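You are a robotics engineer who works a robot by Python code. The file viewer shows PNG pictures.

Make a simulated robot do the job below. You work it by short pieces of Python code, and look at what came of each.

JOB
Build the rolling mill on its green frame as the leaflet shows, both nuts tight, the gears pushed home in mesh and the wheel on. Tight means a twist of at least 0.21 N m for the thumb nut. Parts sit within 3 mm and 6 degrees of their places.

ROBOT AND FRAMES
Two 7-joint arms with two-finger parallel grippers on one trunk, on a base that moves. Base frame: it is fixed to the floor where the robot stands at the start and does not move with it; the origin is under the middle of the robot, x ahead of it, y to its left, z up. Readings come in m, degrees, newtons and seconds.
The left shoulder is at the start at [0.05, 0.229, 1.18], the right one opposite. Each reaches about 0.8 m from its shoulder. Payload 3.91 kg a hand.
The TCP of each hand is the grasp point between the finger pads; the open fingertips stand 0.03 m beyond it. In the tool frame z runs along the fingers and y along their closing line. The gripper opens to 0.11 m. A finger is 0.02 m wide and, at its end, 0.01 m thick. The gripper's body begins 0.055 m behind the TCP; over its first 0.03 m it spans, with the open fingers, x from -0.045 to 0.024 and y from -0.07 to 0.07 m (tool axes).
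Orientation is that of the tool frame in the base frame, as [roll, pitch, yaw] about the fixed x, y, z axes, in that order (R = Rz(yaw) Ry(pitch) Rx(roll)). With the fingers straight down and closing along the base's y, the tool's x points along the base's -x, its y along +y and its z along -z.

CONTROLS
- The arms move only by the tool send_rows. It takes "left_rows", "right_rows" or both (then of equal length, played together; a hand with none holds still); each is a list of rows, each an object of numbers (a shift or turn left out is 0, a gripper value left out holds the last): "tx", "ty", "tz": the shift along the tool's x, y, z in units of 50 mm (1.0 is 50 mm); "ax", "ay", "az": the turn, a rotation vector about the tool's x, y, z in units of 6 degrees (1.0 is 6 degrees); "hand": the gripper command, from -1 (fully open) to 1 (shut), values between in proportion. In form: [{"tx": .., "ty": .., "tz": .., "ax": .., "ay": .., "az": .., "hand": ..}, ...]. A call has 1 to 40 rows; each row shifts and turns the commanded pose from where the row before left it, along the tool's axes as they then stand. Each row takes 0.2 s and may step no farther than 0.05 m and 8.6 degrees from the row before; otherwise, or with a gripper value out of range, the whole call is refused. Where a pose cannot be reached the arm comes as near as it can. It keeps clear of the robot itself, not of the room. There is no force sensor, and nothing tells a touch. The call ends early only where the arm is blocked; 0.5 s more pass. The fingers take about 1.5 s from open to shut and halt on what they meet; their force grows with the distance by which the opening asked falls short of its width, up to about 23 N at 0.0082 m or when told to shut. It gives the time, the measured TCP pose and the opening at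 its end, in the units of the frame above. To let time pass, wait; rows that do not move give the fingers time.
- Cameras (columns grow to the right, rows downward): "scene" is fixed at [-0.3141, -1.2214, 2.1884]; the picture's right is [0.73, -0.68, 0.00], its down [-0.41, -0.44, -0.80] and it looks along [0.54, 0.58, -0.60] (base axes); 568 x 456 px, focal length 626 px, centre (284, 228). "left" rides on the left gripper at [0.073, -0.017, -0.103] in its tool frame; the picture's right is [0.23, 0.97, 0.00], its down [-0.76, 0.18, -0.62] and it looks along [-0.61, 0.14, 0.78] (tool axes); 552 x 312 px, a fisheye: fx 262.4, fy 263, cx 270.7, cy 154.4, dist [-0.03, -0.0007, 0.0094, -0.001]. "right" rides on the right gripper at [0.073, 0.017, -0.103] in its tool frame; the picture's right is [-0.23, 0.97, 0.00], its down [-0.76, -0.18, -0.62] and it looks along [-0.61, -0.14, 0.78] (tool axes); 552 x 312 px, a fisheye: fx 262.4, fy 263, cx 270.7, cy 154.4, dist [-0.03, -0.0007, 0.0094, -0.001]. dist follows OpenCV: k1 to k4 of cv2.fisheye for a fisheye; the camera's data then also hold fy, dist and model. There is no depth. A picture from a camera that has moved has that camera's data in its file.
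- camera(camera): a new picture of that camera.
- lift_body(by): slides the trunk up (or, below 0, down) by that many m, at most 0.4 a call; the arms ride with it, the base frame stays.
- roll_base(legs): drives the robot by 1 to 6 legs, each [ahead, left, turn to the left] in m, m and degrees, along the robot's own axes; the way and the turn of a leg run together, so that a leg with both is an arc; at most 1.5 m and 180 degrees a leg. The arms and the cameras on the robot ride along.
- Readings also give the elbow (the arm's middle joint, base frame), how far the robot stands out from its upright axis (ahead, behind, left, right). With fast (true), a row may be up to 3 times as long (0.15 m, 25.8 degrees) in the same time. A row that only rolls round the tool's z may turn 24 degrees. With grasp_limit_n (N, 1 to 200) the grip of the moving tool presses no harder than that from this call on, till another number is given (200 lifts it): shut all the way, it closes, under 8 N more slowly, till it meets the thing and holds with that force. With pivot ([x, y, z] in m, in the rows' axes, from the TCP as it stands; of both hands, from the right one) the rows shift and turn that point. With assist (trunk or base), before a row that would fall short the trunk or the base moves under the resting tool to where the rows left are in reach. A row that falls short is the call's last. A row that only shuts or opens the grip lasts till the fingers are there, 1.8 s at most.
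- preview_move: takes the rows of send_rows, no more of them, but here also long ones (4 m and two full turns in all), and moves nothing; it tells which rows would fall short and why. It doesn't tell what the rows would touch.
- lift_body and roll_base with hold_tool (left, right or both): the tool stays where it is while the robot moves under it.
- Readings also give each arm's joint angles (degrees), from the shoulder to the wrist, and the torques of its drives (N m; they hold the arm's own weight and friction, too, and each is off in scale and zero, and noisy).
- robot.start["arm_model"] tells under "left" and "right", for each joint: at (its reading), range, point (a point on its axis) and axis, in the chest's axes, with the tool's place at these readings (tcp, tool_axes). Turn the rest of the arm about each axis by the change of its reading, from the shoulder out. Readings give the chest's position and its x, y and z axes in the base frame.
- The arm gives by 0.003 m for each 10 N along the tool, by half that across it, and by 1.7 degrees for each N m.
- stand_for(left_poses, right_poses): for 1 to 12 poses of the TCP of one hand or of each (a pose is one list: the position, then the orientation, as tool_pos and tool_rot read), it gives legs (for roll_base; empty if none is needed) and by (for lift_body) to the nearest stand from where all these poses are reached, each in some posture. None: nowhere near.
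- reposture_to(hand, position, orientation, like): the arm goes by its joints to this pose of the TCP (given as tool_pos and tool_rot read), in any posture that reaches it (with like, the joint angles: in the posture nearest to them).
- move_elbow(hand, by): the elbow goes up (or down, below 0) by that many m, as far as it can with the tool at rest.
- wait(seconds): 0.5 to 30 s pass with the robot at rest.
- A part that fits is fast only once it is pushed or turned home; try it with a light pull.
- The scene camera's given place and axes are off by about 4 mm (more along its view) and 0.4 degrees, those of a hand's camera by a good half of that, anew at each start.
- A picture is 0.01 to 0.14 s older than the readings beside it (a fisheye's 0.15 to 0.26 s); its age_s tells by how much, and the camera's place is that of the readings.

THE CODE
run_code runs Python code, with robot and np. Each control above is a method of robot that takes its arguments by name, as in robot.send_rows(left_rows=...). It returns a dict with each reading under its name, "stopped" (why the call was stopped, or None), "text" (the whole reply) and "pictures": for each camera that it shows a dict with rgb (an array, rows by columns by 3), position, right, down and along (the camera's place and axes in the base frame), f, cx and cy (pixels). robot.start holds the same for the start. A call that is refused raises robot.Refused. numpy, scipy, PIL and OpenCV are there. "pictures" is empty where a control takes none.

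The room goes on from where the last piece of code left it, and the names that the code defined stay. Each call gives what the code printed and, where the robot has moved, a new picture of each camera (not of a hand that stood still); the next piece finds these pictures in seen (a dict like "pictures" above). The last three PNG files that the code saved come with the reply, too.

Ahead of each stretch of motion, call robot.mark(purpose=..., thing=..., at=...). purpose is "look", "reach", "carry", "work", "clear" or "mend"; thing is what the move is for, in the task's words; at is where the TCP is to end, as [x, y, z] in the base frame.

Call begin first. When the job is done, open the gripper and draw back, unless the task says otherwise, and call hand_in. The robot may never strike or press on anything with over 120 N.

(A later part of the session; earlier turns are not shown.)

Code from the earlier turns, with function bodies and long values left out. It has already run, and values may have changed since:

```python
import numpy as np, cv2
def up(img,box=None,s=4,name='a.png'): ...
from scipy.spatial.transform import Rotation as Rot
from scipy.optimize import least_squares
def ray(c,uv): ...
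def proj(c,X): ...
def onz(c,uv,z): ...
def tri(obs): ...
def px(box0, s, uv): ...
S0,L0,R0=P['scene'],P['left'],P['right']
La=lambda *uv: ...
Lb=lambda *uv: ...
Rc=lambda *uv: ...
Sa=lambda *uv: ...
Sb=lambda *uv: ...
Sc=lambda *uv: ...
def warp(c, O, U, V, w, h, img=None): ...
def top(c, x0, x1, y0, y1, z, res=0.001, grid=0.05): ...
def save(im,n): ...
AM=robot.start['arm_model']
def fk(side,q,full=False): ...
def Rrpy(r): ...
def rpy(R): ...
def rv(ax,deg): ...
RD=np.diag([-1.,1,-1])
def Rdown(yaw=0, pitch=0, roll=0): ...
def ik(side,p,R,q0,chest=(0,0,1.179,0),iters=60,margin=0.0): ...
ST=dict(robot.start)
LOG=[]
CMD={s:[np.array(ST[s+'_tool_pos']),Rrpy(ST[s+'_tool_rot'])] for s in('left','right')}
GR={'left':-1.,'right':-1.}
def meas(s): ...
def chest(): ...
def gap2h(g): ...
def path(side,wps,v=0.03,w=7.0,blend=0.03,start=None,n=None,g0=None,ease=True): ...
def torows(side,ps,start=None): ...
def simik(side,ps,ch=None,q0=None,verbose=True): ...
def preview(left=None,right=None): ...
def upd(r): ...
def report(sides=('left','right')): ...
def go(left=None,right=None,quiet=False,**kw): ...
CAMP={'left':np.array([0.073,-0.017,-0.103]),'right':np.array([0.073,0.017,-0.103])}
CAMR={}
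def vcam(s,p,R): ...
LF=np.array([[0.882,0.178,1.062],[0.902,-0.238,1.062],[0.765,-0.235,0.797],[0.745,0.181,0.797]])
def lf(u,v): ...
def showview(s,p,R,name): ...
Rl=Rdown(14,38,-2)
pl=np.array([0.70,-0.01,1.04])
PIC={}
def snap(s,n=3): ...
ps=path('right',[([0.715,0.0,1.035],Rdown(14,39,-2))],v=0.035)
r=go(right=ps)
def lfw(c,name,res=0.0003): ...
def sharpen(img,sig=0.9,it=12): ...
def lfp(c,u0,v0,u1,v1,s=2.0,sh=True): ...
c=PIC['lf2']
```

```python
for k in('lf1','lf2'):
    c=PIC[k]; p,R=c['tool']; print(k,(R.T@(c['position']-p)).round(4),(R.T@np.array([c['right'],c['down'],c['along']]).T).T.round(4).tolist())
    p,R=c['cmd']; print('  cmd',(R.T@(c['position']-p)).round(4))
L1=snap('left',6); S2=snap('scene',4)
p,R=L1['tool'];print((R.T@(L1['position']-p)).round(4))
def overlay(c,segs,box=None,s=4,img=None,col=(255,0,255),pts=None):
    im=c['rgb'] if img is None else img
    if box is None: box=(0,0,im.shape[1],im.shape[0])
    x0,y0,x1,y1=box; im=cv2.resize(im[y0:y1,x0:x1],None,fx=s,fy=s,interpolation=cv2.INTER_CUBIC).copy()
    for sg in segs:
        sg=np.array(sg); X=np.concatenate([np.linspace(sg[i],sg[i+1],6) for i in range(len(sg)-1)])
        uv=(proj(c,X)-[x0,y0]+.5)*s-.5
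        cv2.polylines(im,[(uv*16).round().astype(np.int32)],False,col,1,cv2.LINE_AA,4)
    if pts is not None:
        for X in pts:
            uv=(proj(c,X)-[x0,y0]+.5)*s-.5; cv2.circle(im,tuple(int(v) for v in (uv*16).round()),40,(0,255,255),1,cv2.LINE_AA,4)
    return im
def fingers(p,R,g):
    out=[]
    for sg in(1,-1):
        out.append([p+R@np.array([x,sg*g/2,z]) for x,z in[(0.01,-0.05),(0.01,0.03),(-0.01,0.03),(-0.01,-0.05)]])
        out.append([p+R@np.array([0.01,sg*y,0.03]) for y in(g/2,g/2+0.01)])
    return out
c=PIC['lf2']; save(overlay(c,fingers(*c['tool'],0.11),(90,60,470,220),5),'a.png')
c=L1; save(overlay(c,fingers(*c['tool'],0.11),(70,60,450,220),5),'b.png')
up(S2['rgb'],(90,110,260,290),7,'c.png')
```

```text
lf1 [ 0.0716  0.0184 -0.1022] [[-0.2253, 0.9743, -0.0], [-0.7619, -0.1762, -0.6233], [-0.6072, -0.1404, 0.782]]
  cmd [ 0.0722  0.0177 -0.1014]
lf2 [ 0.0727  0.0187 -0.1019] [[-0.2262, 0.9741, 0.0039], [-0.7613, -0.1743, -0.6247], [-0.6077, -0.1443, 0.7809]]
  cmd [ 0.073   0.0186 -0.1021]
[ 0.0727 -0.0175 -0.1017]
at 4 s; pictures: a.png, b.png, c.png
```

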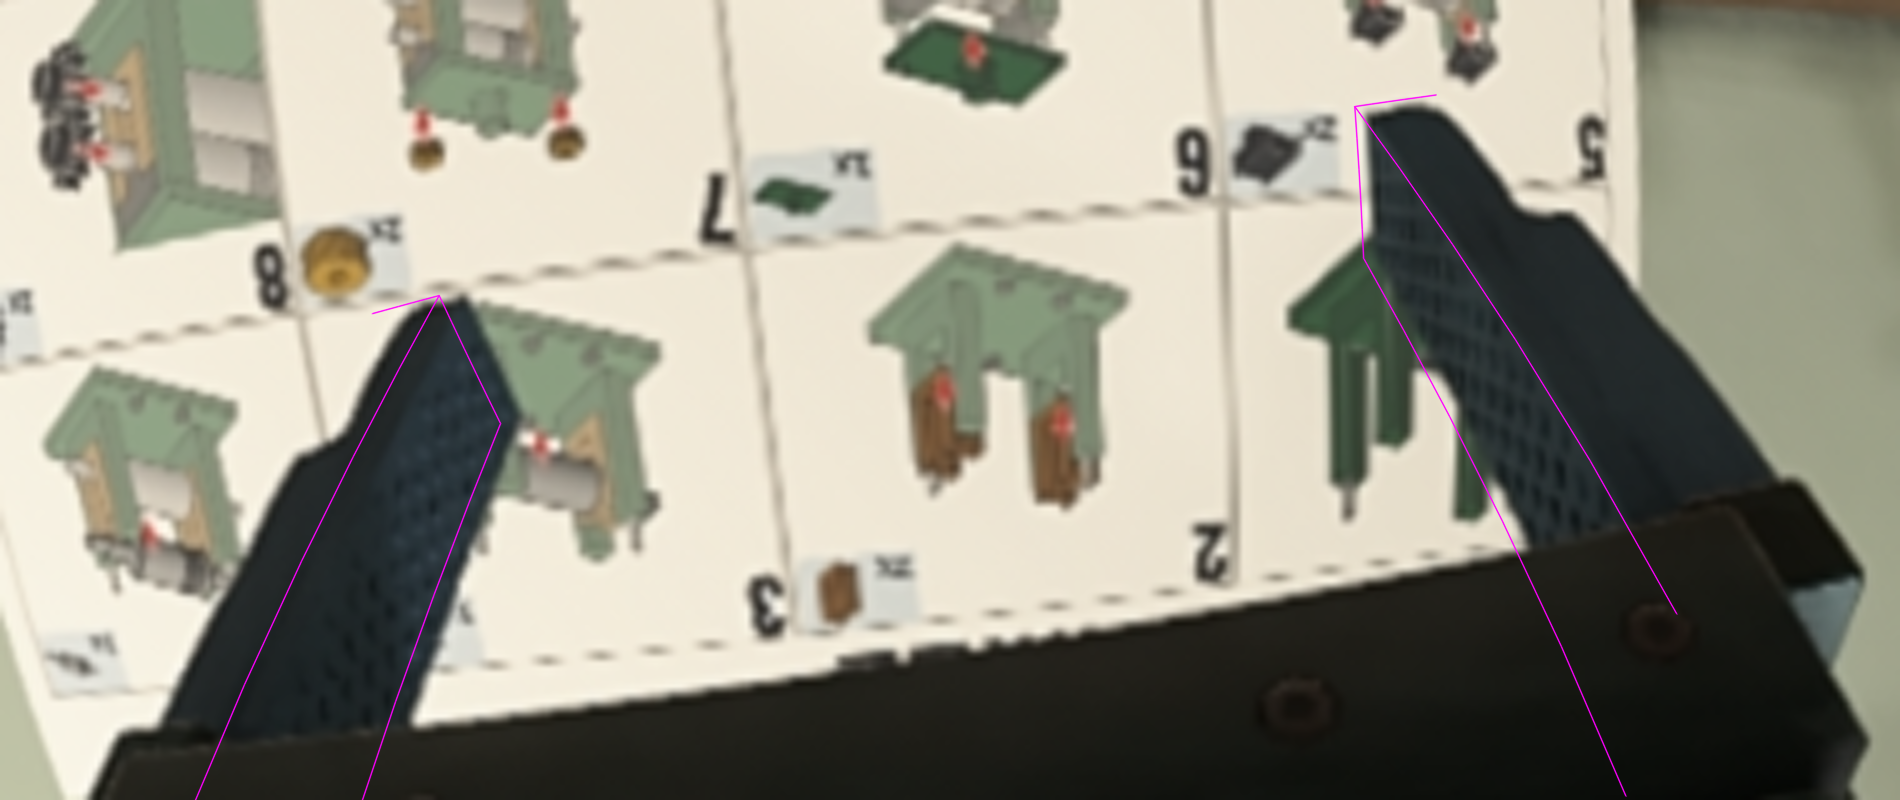

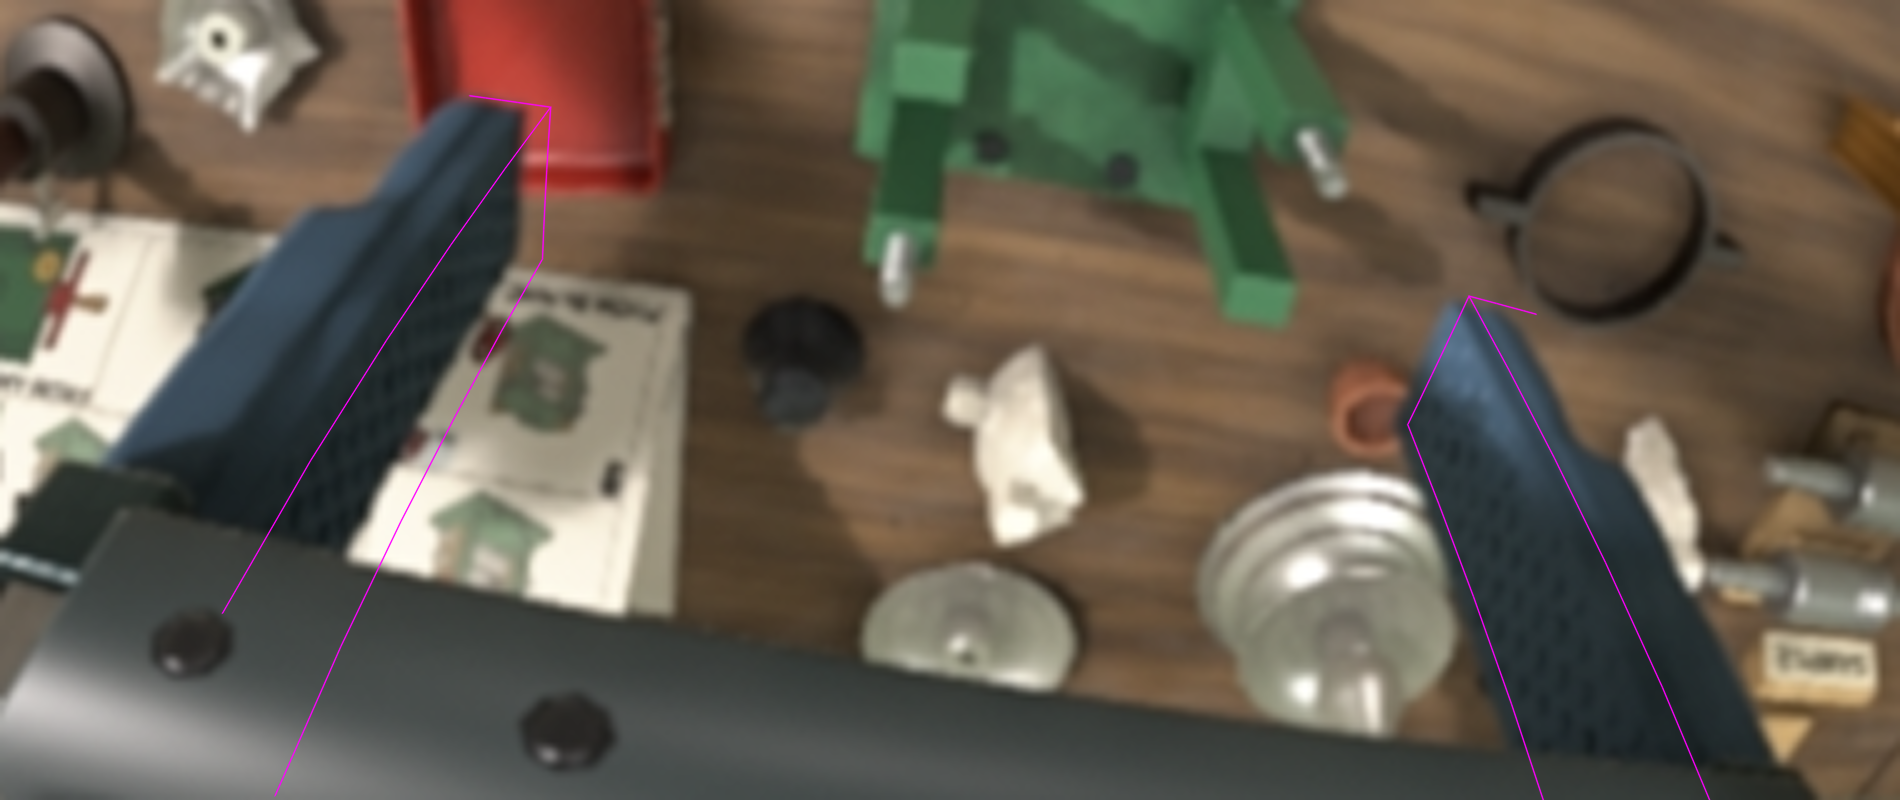

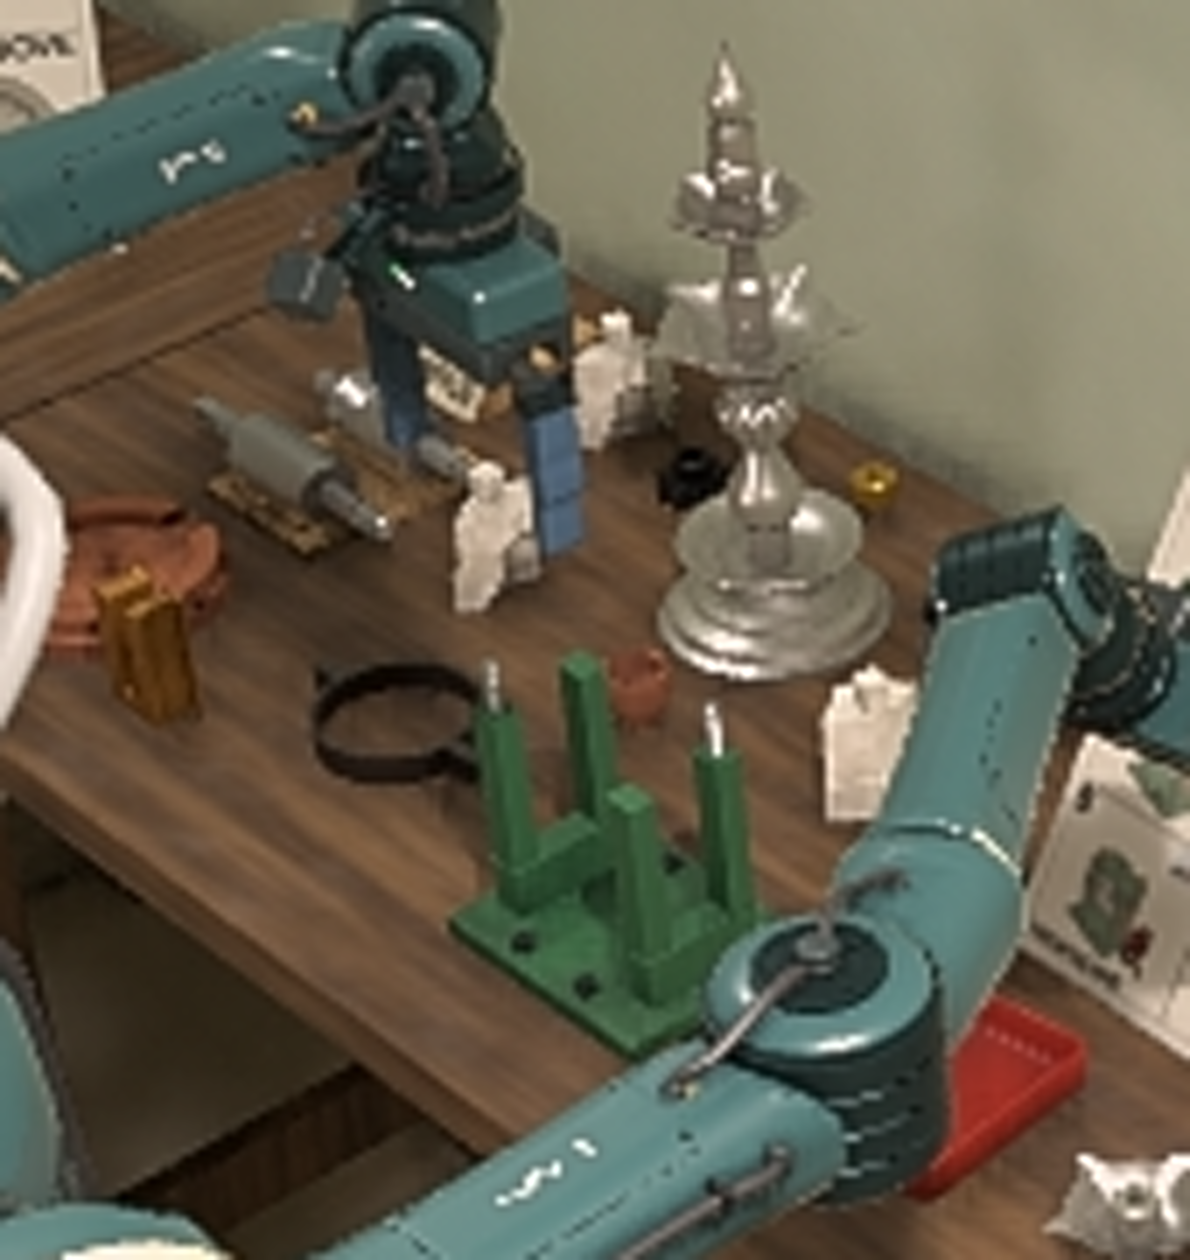

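```python
def ony(c,uv,y):
    d=ray(c,uv); p=np.array(c['position']); return p+d*(y-p[1])/d[1]
for nm,uv,y in[('left knee front',(382,1215),0.09),('left knee',(343,1238),0.09),('right knee',(470,1335),-0.1),('hip front',(255,1190),0),('thigh',(330,1262),-0.1),('chest front',(300,800),0)]:
    print(nm,ony(S0,px((0,0),3,uv),y).round(3))
for nm,uv in[('B near-right',(955,421)),('B far-right',(1020,401)),('B near-left',(935,391))]:
    print(nm,onz(S0,px((260,250),5,uv),0.797).round(4))
print('rod top',[onz(S0,px((260,250),5,(523,335)),z).round(3) for z in(0.95,0.97,0.99)],onz(S0,px((260,250),5,(496,600)),0.805).round(3))
print('table corners',onz(S0,px((0,0),3,(1530,1028)),0.797).round(3),onz(S0,px((0,0),3,(1222,1366)),0.797).round(3),onz(S0,px((0,0),3,(222,625)),0.797).round(3),onz(S0,px((0,0),3,(300,700)),0.797).round(3))
up(S2['rgb'],(420,295,480,345),18,'a.png')
print(robot.stand_for(right_poses=[[0.97,-0.59,0.875]+list(rpy(Rdown(0,25))),[0.97,-0.59,0.98]+list(rpy(Rdown(0,25)))])['text'])
print(robot.stand_for(right_poses=[[0.97,-0.59,0.875]+list(rpy(Rdown(0,0)))])['text'])
```

```text
left knee front [0.19  0.09  0.462]
left knee [0.142 0.09  0.465]
right knee [ 0.179 -0.1    0.456]
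hip front [0.041 0.    0.722]
thigh [ 0.058 -0.1    0.695]
chest front [0.172 0.    1.135]
B near-right [ 0.9428 -0.603   0.797 ]
B far-right [ 0.9853 -0.6201  0.797 ]
B near-left [ 0.9545 -0.5802  0.797 ]
rod top [array([ 0.684, -0.471,  0.95 ]), array([ 0.667, -0.483,  0.97 ]), array([ 0.651, -0.495,  0.99 ])] [ 0.632 -0.511  0.805]
table corners [ 1.043 -0.742  0.797] [ 0.522 -0.77   0.797] [0.428 0.766 0.797] [0.422 0.557 0.797]
legs: [[0.375, -0.375, 0.0]]
by: 0.0
legs: [[0.3, -0.45, 0.0], [0.0, 0.0, 60.0]]
by: 0.0
at 4 s; pictures: scene, a.png
```

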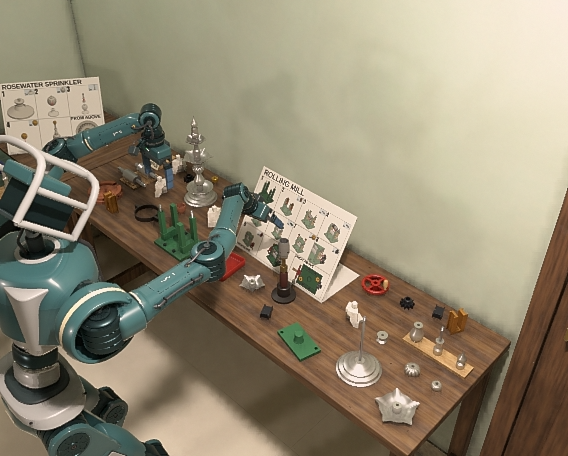

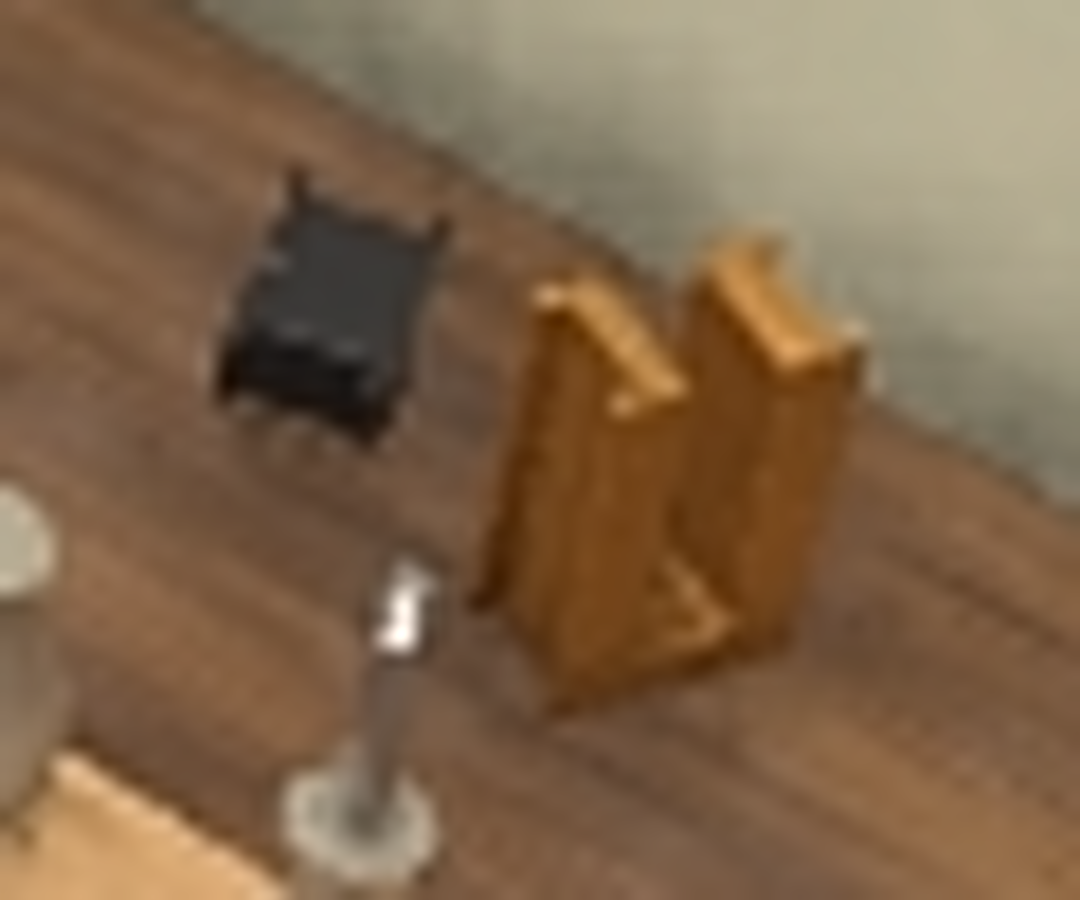

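```python
robot.mark(purpose='reach',thing='brass bearing (far right)',at=[0.956,-0.595,0.868])
ps=path('right',[([0.61,-0.05,1.09],Rdown(0,22),0.09),([0.595,-0.245,1.06],Rdown(-22,8),0.06)],v=0.04,blend=0.06)
simik('right',ps); preview(right=ps)
r=go(right=ps); PIC['r_a']=snap('right')
def roll(legs,**kw):
    b0=np.array(ST['robot x, y, heading']); c0=np.array(ST['chest position'])
    r=robot.roll_base(legs=legs,**kw); upd(r)
    b1=np.array(ST['robot x, y, heading']); c1=np.array(ST['chest position'])
    Rz=rv([0,0,1],b1[2]-b0[2])
    for s in('left','right'):
        if kw.get('hold_tool') in(s,'both'): continue
        p,R=CMD[s]; CMD[s]=[Rz@(p-np.array([b0[0],b0[1],0]))+np.array([b1[0],b1[1],0]),Rz@R]
    print('stopped',r['stopped']); report(); return r
r=roll([[0.32,-0.34,0]])
PIC['r_b']=snap('right'); PIC['l_b']=snap('left'); PIC['s_b']=snap('scene')
print(r['text'])
up(PIC['r_b']['rgb'],(120,0,552,200),4,'a.png')
```

```text
right ik end [  96.   34.  -87.   69.  -95.   93. -124.] worst 0.0 0.0 min margin 21.7
every row is in reach
right t 7.3 pos [ 0.5929 -0.2445  1.0594] err mm [-2.1  0.5 -0.6] rot err [ 0.09 -0.04 -0.09] gap 0.0599 
   q [95.8, 34.9, -87.0, 69.7, -94.4, 93.1, -123.5] tau [16.16, -0.23, 6.08, -0.12, -0.1, -0.12, -0.01]
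   chest [-0.0007, -0.0008, 1.1793] base [0.0007, -0.0009, -0.0]
stopped None
left t 10.9 pos [ 0.836  -0.0772  1.1614] err mm [-1.8  1.4  0. ] rot err [0.  0.1 0.3] gap 0.1098 
   q [103.6, 41.8, -79.6, 77.5, -83.9, 111.1, -142.1] tau [19.46, 0.58, 8.14, 0.22, 0.09, 0.05, 0.06]
right t 10.9 pos [ 0.9089 -0.5888  1.0604] err mm [-2.2  0.9  0.4] rot err [0.04 0.09 0.2 ] gap 0.0599 
   q [95.8, 34.9, -87.0, 69.6, -94.4, 93.1, -123.5] tau [16.91, -0.28, 5.67, -0.43, -0.19, -0.17, 0.1]
   chest [0.3157, -0.3402, 1.1799] base [0.3185, -0.3415, -0.4]
t: 10.9
left_tool_pos: [0.836, -0.0772, 1.1614]
left_tool_rot: [-179.9, -0.1, 180.0]
left_finger_gap: 0.1098
left_joint angles: [103.6, 41.8, -79.6, 77.5, -83.9, 111.1, -142.1]
left_joint torques: [19.46, 0.58, 8.14, 0.22, 0.09, 0.05, 0.06]
left_elbow: [0.6046, 0.0818, 1.2414]
right_tool_pos: [0.9089, -0.5888, 1.0604]
right_tool_rot: [-180.0, 7.9, 157.8]
right_finger_gap: 0.0599
right_joint angles: [95.8, 34.9, -87.0, 69.6, -94.4, 93.1, -123.5]
right_joint torques: [16.91, -0.28, 5.67, -0.43, -0.19, -0.17, 0.1]
right_elbow: [0.6292, -0.7305, 1.2089]
trunk travel left (down, up): [-0.4, 0.103]
robot x, y, heading: [0.3185, -0.3415, -0.4]
stands out: [0.633, 0.295, 0.488, 0.453]
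chest position: [0.3157, -0.3402, 1.1799]
chest axes: [[1.0, -0.003, 0.0002], [0.003, 1.0, -0.0003], [-0.0002, 0.0003, 1.0]]
at 11 s; pictures: scene, right, left, a.png
```

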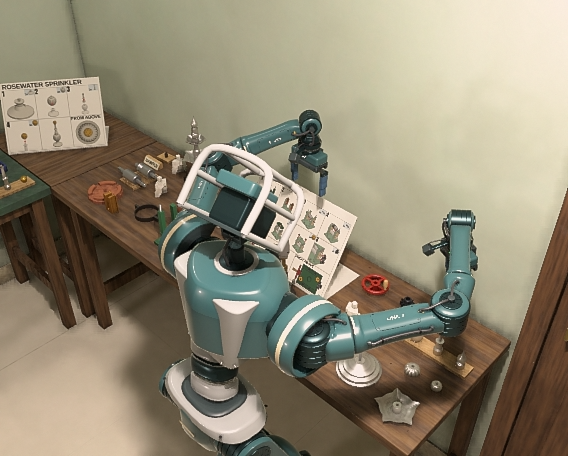

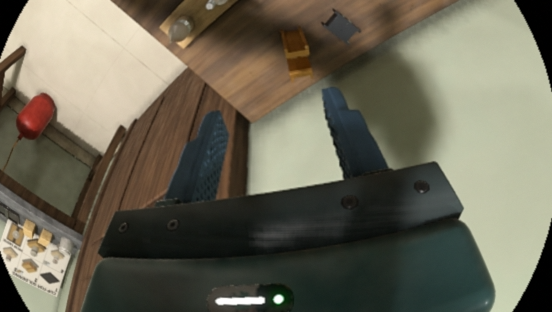

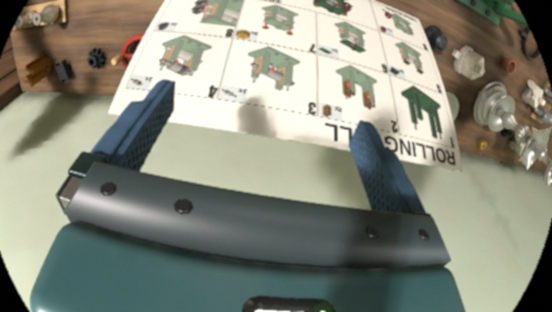

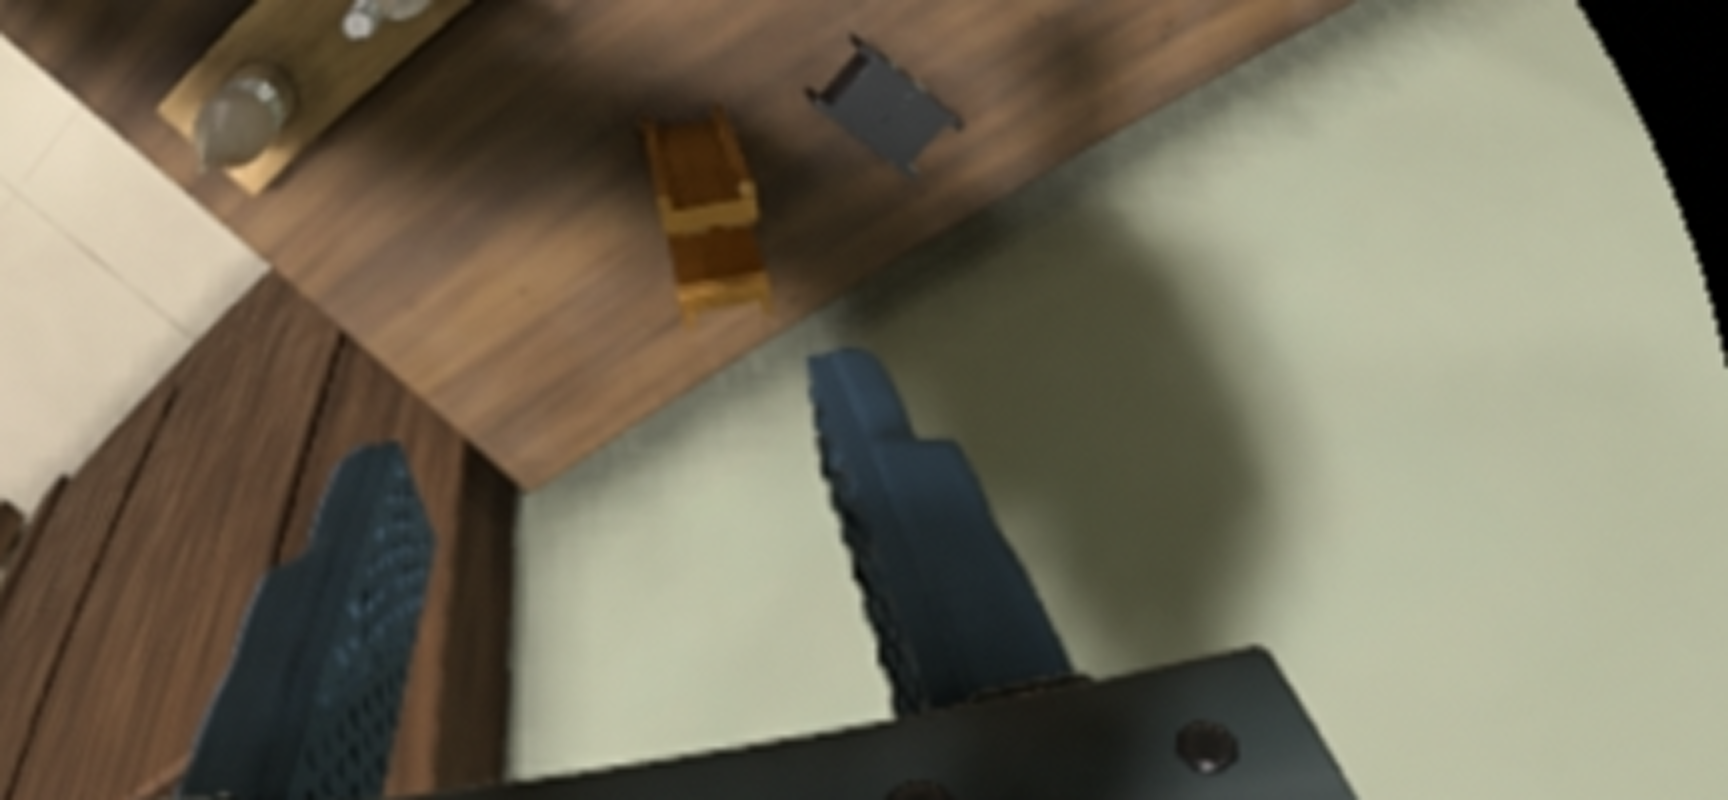

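```python
def chT(st=None):
    st=ST if st is None else st
    A=np.array(st['chest axes']).T; U,_,Vt=np.linalg.svd(A); return np.array(st['chest position']),U@Vt
def camR(c):
    M=np.array([c['right'],c['down'],c['along']]).T; U,_,Vt=np.linalg.svd(M); return U@Vt
for c,st in((L0,robot.start),(L1,LOG[1]),(PIC['l_b'],ST)):
    cp,cR=chT(st); print('L cam in chest',(cR.T@(c['position']-cp)).round(4),rpy(cR.T@camR(c)).round(2),' tool',(cR.T@(np.array(st['left_tool_pos'])-cp)).round(4),rpy(cR.T@Rrpy(st['left_tool_rot'])).round(2))
for c,st in((PIC['r_a'],LOG[2]),(PIC['r_b'],ST)):
    cp,cR=chT(st); print('R cam in chest',(cR.T@(c['position']-cp)).round(4),rpy(cR.T@camR(c)).round(2),' tool',(cR.T@(np.array(st['right_tool_pos'])-cp)).round(4),rpy(cR.T@Rrpy(st['right_tool_rot'])).round(2))
for k in('lf1','lf2','r_a','r_b'):
    c=PIC[k]; p,R=c['tool']; pc,Rc_=c['cmd']; print(k,(R.T@(c['position']-p)).round(4),rpy(R.T@camR(c)).round(2),'| cmd',(Rc_.T@(c['position']-pc)).round(4),rpy(Rc_.T@camR(c)).round(2))
save(lfp(PIC['l_b'],0,60,1400,420,1.4),'a.png')
save(lfp(PIC['l_b'],640,80,1400,420,2.4),'b.png')
up(PIC['s_b']['rgb'],(0,90,220,260),7,'c.png')
```

```text
L cam in chest [0.4461 0.2486 0.084 ] [1.4145e+02 1.0000e-02 1.0320e+02]  tool [ 0.5188  0.2662 -0.0177] [-179.9    0.  -179.9]
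L cam in chest [0.4462 0.2486 0.0838] [1.4145e+02 1.0000e-02 1.0320e+02]  tool [ 0.5188  0.2662 -0.0179] [-179.89   -0.   -179.8 ]
L cam in chest [0.4467 0.2472 0.083 ] [1.4132e+02 2.0000e-02 1.0311e+02]  tool [ 0.5195  0.2646 -0.0185] [-1.7992e+02 -1.1000e-01 -1.7983e+02]
R cam in chest [ 0.52   -0.1947 -0.0268] [133.7   -1.88  54.82]  tool [ 0.5936 -0.2437 -0.1199] [179.91   8.   157.9 ]
R cam in chest [ 0.5206 -0.1979 -0.0271] [133.73  -1.96  54.81]  tool [ 0.5939 -0.2468 -0.1197] [179.99   7.88 157.97]
lf1 [ 0.0716  0.0184 -0.1022] [-38.55   0.   103.02] | cmd [ 0.0722  0.0177 -0.1014] [-38.58  -0.16 103.21]
lf2 [ 0.0727  0.0187 -0.1019] [-38.66  -0.23 103.07] | cmd [ 0.073   0.0186 -0.1021] [-38.64  -0.19 103.15]
r_a [ 0.0728  0.0179 -0.1042] [-3.8530e+01 -3.0000e-02  1.0322e+02] | cmd [ 0.075   0.0175 -0.1039] [-3.8510e+01  5.0000e-02  1.0331e+02]
r_b [ 0.0728  0.0178 -0.1036] [-38.6    0.14 103.3 ] | cmd [ 0.075   0.0175 -0.1044] [-38.5    0.15 103.11]
at 11 s; pictures: a.png, b.png, c.png
```

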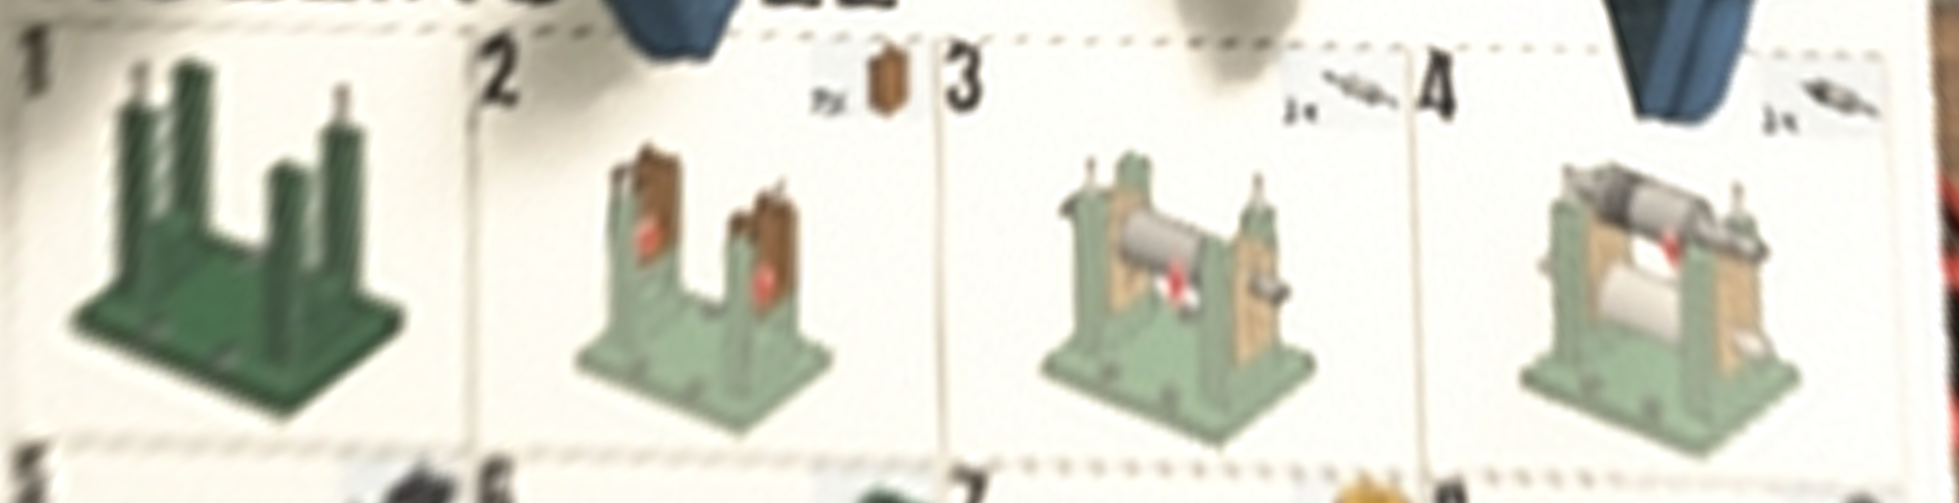

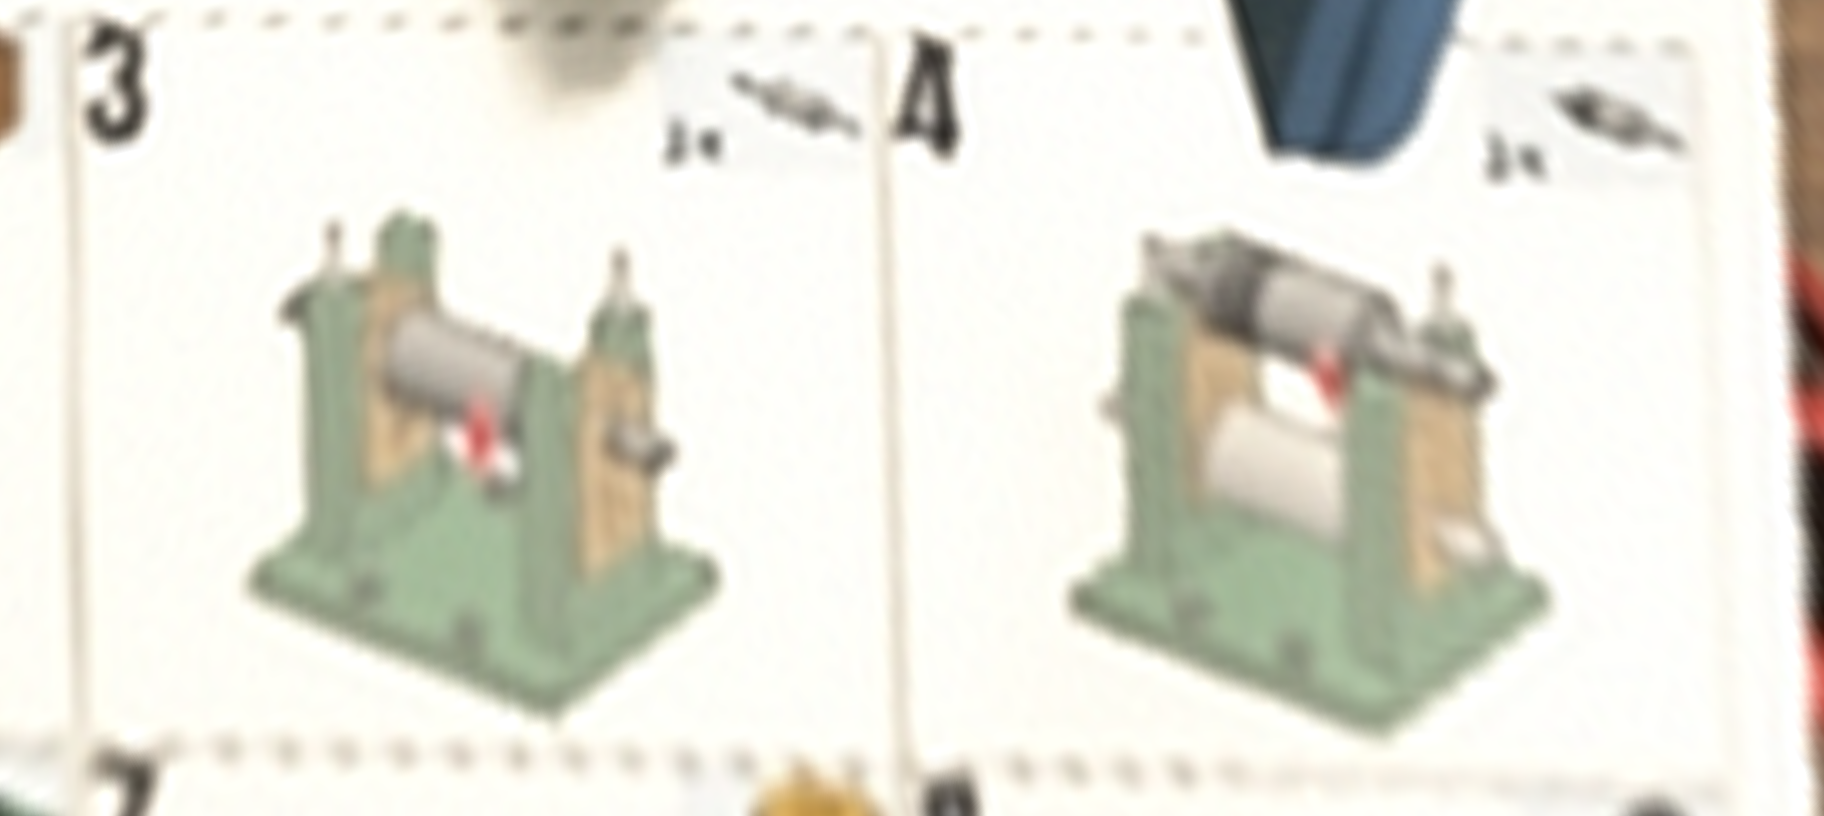

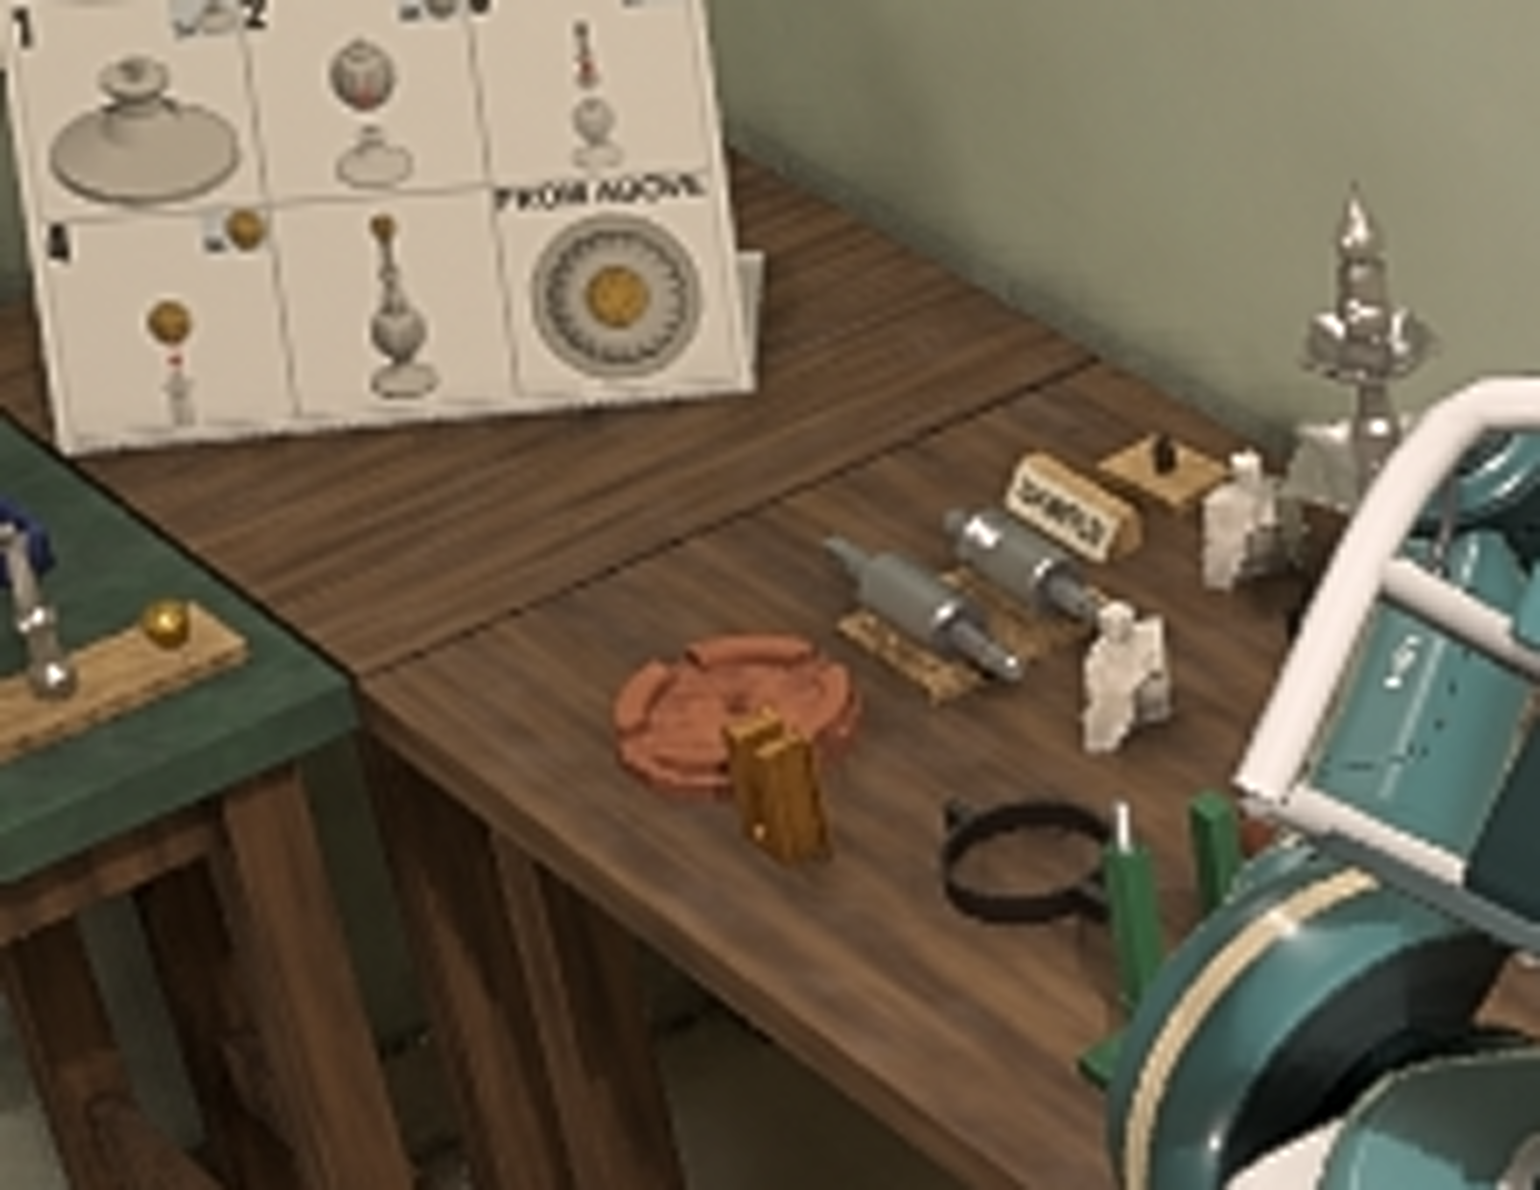

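```python
def zoom(c,box,s,sh=False,gam=1.0,grid=10):
    im=c['rgb'] if isinstance(c,dict) else c
    if sh: im=sharpen(im,0.7,8)
    if gam!=1: im=(255*(im/255.)**gam).astype(np.uint8)
    x0,y0,x1,y1=box; im=cv2.resize(im[y0:y1,x0:x1],None,fx=s,fy=s,interpolation=cv2.INTER_CUBIC).copy()
    if grid:
        for x in range((x0+grid-1)//grid*grid,x1,grid):
            X=int((x-x0+.5)*s-.5); im[:8,X]=(0,255,255); cv2.putText(im,str(x),(X-12,20),0,0.4,(0,255,255),1)
        for y in range((y0+grid-1)//grid*grid,y1,grid):
            Y=int((y-y0+.5)*s-.5); im[Y,:8]=(0,255,255); cv2.putText(im,str(y),(10,Y+4),0,0.4,(0,255,255),1)
    return im
save(np.vstack([np.hstack([zoom(PIC['lf2'],(160,110,210,160),10,gam=.7),zoom(PIC['lf2'],(345,72,395,122),10,gam=.7),zoom(PIC['lf1'],(160,110,210,160),10,gam=.7),zoom(PIC['lf1'],(345,72,395,122),10,gam=.7)]),
 np.hstack([zoom(PIC['r_b'],(195,100,245,150),10,gam=.7),zoom(PIC['r_b'],(305,77,355,127),10,gam=.7),zoom(PIC['l_b'],(145,72,195,122),10,gam=.7),zoom(PIC['l_b'],(335,110,385,160),10,gam=.7)])]),'a.png')
```

```text
at 11 s; pictures: a.png
```

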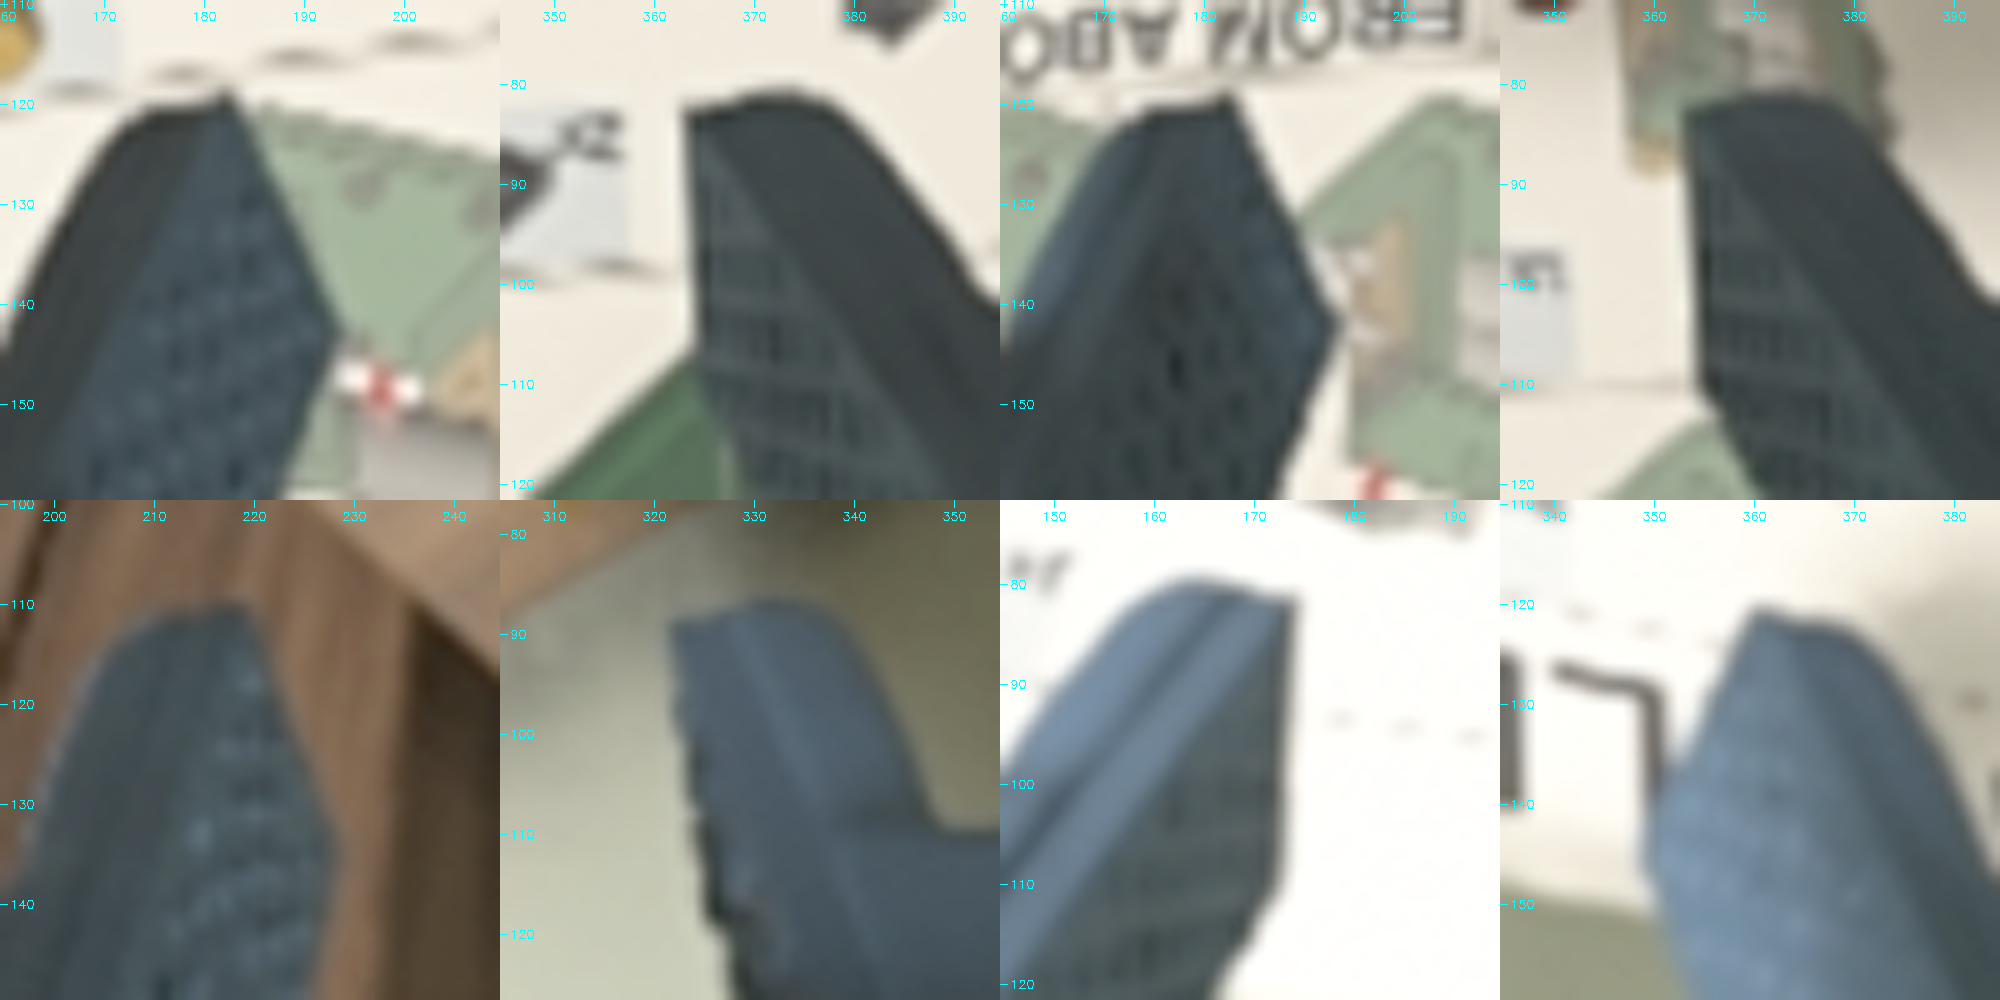

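```python
NOMP={'left':np.array([0.0730,-0.0175,-0.1028]),'right':np.array([0.0730,0.0175,-0.1028])}
NOMR={'right':Rrpy([-38.57,0,103.15]),'left':Rrpy([-38.57,0,76.85])}
print(NOMR['left'].T.round(3),NOMR['right'].T.round(3))
MOUNT={s:np.zeros(6) for s in NOMP}
def mcam(s,p,R,m=None,base=None):
    m=MOUNT[s] if m is None else m
    c=dict(base if base is not None else (L0 if s=='left' else R0)); M=R@Rot.from_rotvec(m[3:]).as_matrix()@NOMR[s]
    c.update(position=p+R@(NOMP[s]+m[:3]),right=M[:,0],down=M[:,1],along=M[:,2]); return c
FOBS=[('right',.11,-1,1,(182.7,118.5)),('right',.11,-1,-1,(193.8,142.3)),('right',.11,1,1,(362.7,82.2)),('right',.11,1,-1,(364.5,109.5)),
('right',.0599,-1,1,(219.2,109.6)),('right',.0599,-1,-1,(228.8,134)),('right',.0599,1,1,(321.2,88.7)),('right',.0599,1,-1,(325,117)),
('left',.1098,-1,1,(174.4,81.3)),('left',.1098,-1,-1,(172.8,110)),('left',.1098,1,1,(359.9,119.9)),('left',.1098,1,-1,(348.4,145))]
def fres(M,sh):
    return np.concatenate([proj(mcam(s,np.zeros(3),np.eye(3),M[s]),[sx*sh[0],sy*(g/2+sh[2]),sh[1]])-np.array(uv) for s,g,sy,sx,uv in FOBS])
def f(x):
    M={'left':x[:6],'right':x[6:12]}; sh=x[12:]
    pr=np.concatenate([x[:3]/.002,x[3:6]/np.radians(.22),x[6:9]/.002,x[9:12]/np.radians(.22),(sh-[.01,.03,0])/[.0007,.0007,.0005]])
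    return np.concatenate([fres(M,sh)/0.5,pr])
r=least_squares(f,np.r_[np.zeros(12),.01,.03,0],x_scale=1e-3)
print((r.x*1000).round(2)); print((r.fun[:24]*.5).round(1))
MOUNT={'left':r.x[:6].copy(),'right':r.x[6:12].copy()}
def toolest(c):
    s=c['side']; Rc_=camR(c)@NOMR[s].T; pc=np.array(c['position'])-Rc_@NOMP[s]
    p,R=c['tool']; Rm=R@Rot.from_rotvec(0.5*Rot.from_matrix(R.T@Rc_).as_rotvec()).as_matrix()
    return (p+pc)/2,Rm
def cal(c):
    p,R=toolest(c); d=mcam(c['side'],p,R,base=c); d['T']=(p,R); return d
def prism(poly,z0,z1):
    poly=np.array(poly); a=np.c_[poly,np.full(len(poly),z0)]; b=np.c_[poly,np.full(len(poly),z1)]
    return [np.vstack([a,a[:1]]),np.vstack([b,b[:1]])]+[np.array([a[i],b[i]]) for i in range(len(a))]
def xf(segs,p,R): return [np.array(s)@R.T+p for s in segs]
c=cal(PIC['r_b']); save(zoom(c,(265,0,375,90),14,sh=True,gam=.8),'a.png')
save(zoom(PIC['l_b'],(10,40,150,100),12,sh=True,gam=.8),'b.png')
save(zoom(PIC['r_a'],(0,0,552,220),3,grid=50),'c.png')
```

```text
[[ 0.228  0.974  0.   ]
 [-0.761  0.178 -0.623]
 [-0.607  0.142  0.782]] [[-0.228  0.974  0.   ]
 [-0.761 -0.178 -0.623]
 [-0.607 -0.142  0.782]]
[-0.56  2.5   2.31  0.28  0.83 -2.89  1.46 -1.08 -2.23  2.99 -0.22 -2.43
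  9.39 29.99  0.28]
[-0.2  0.1 -0.2 -0.   0.2 -0.3 -0.2  0.2  0.2 -0.2  0.2  0.8 -0.1 -0.1
 -0.  -0.6 -0.1  0.2  0.1  0.1  0.1  0.2 -0.1 -0.5]
at 11 s; pictures: a.png, b.png, c.png
```

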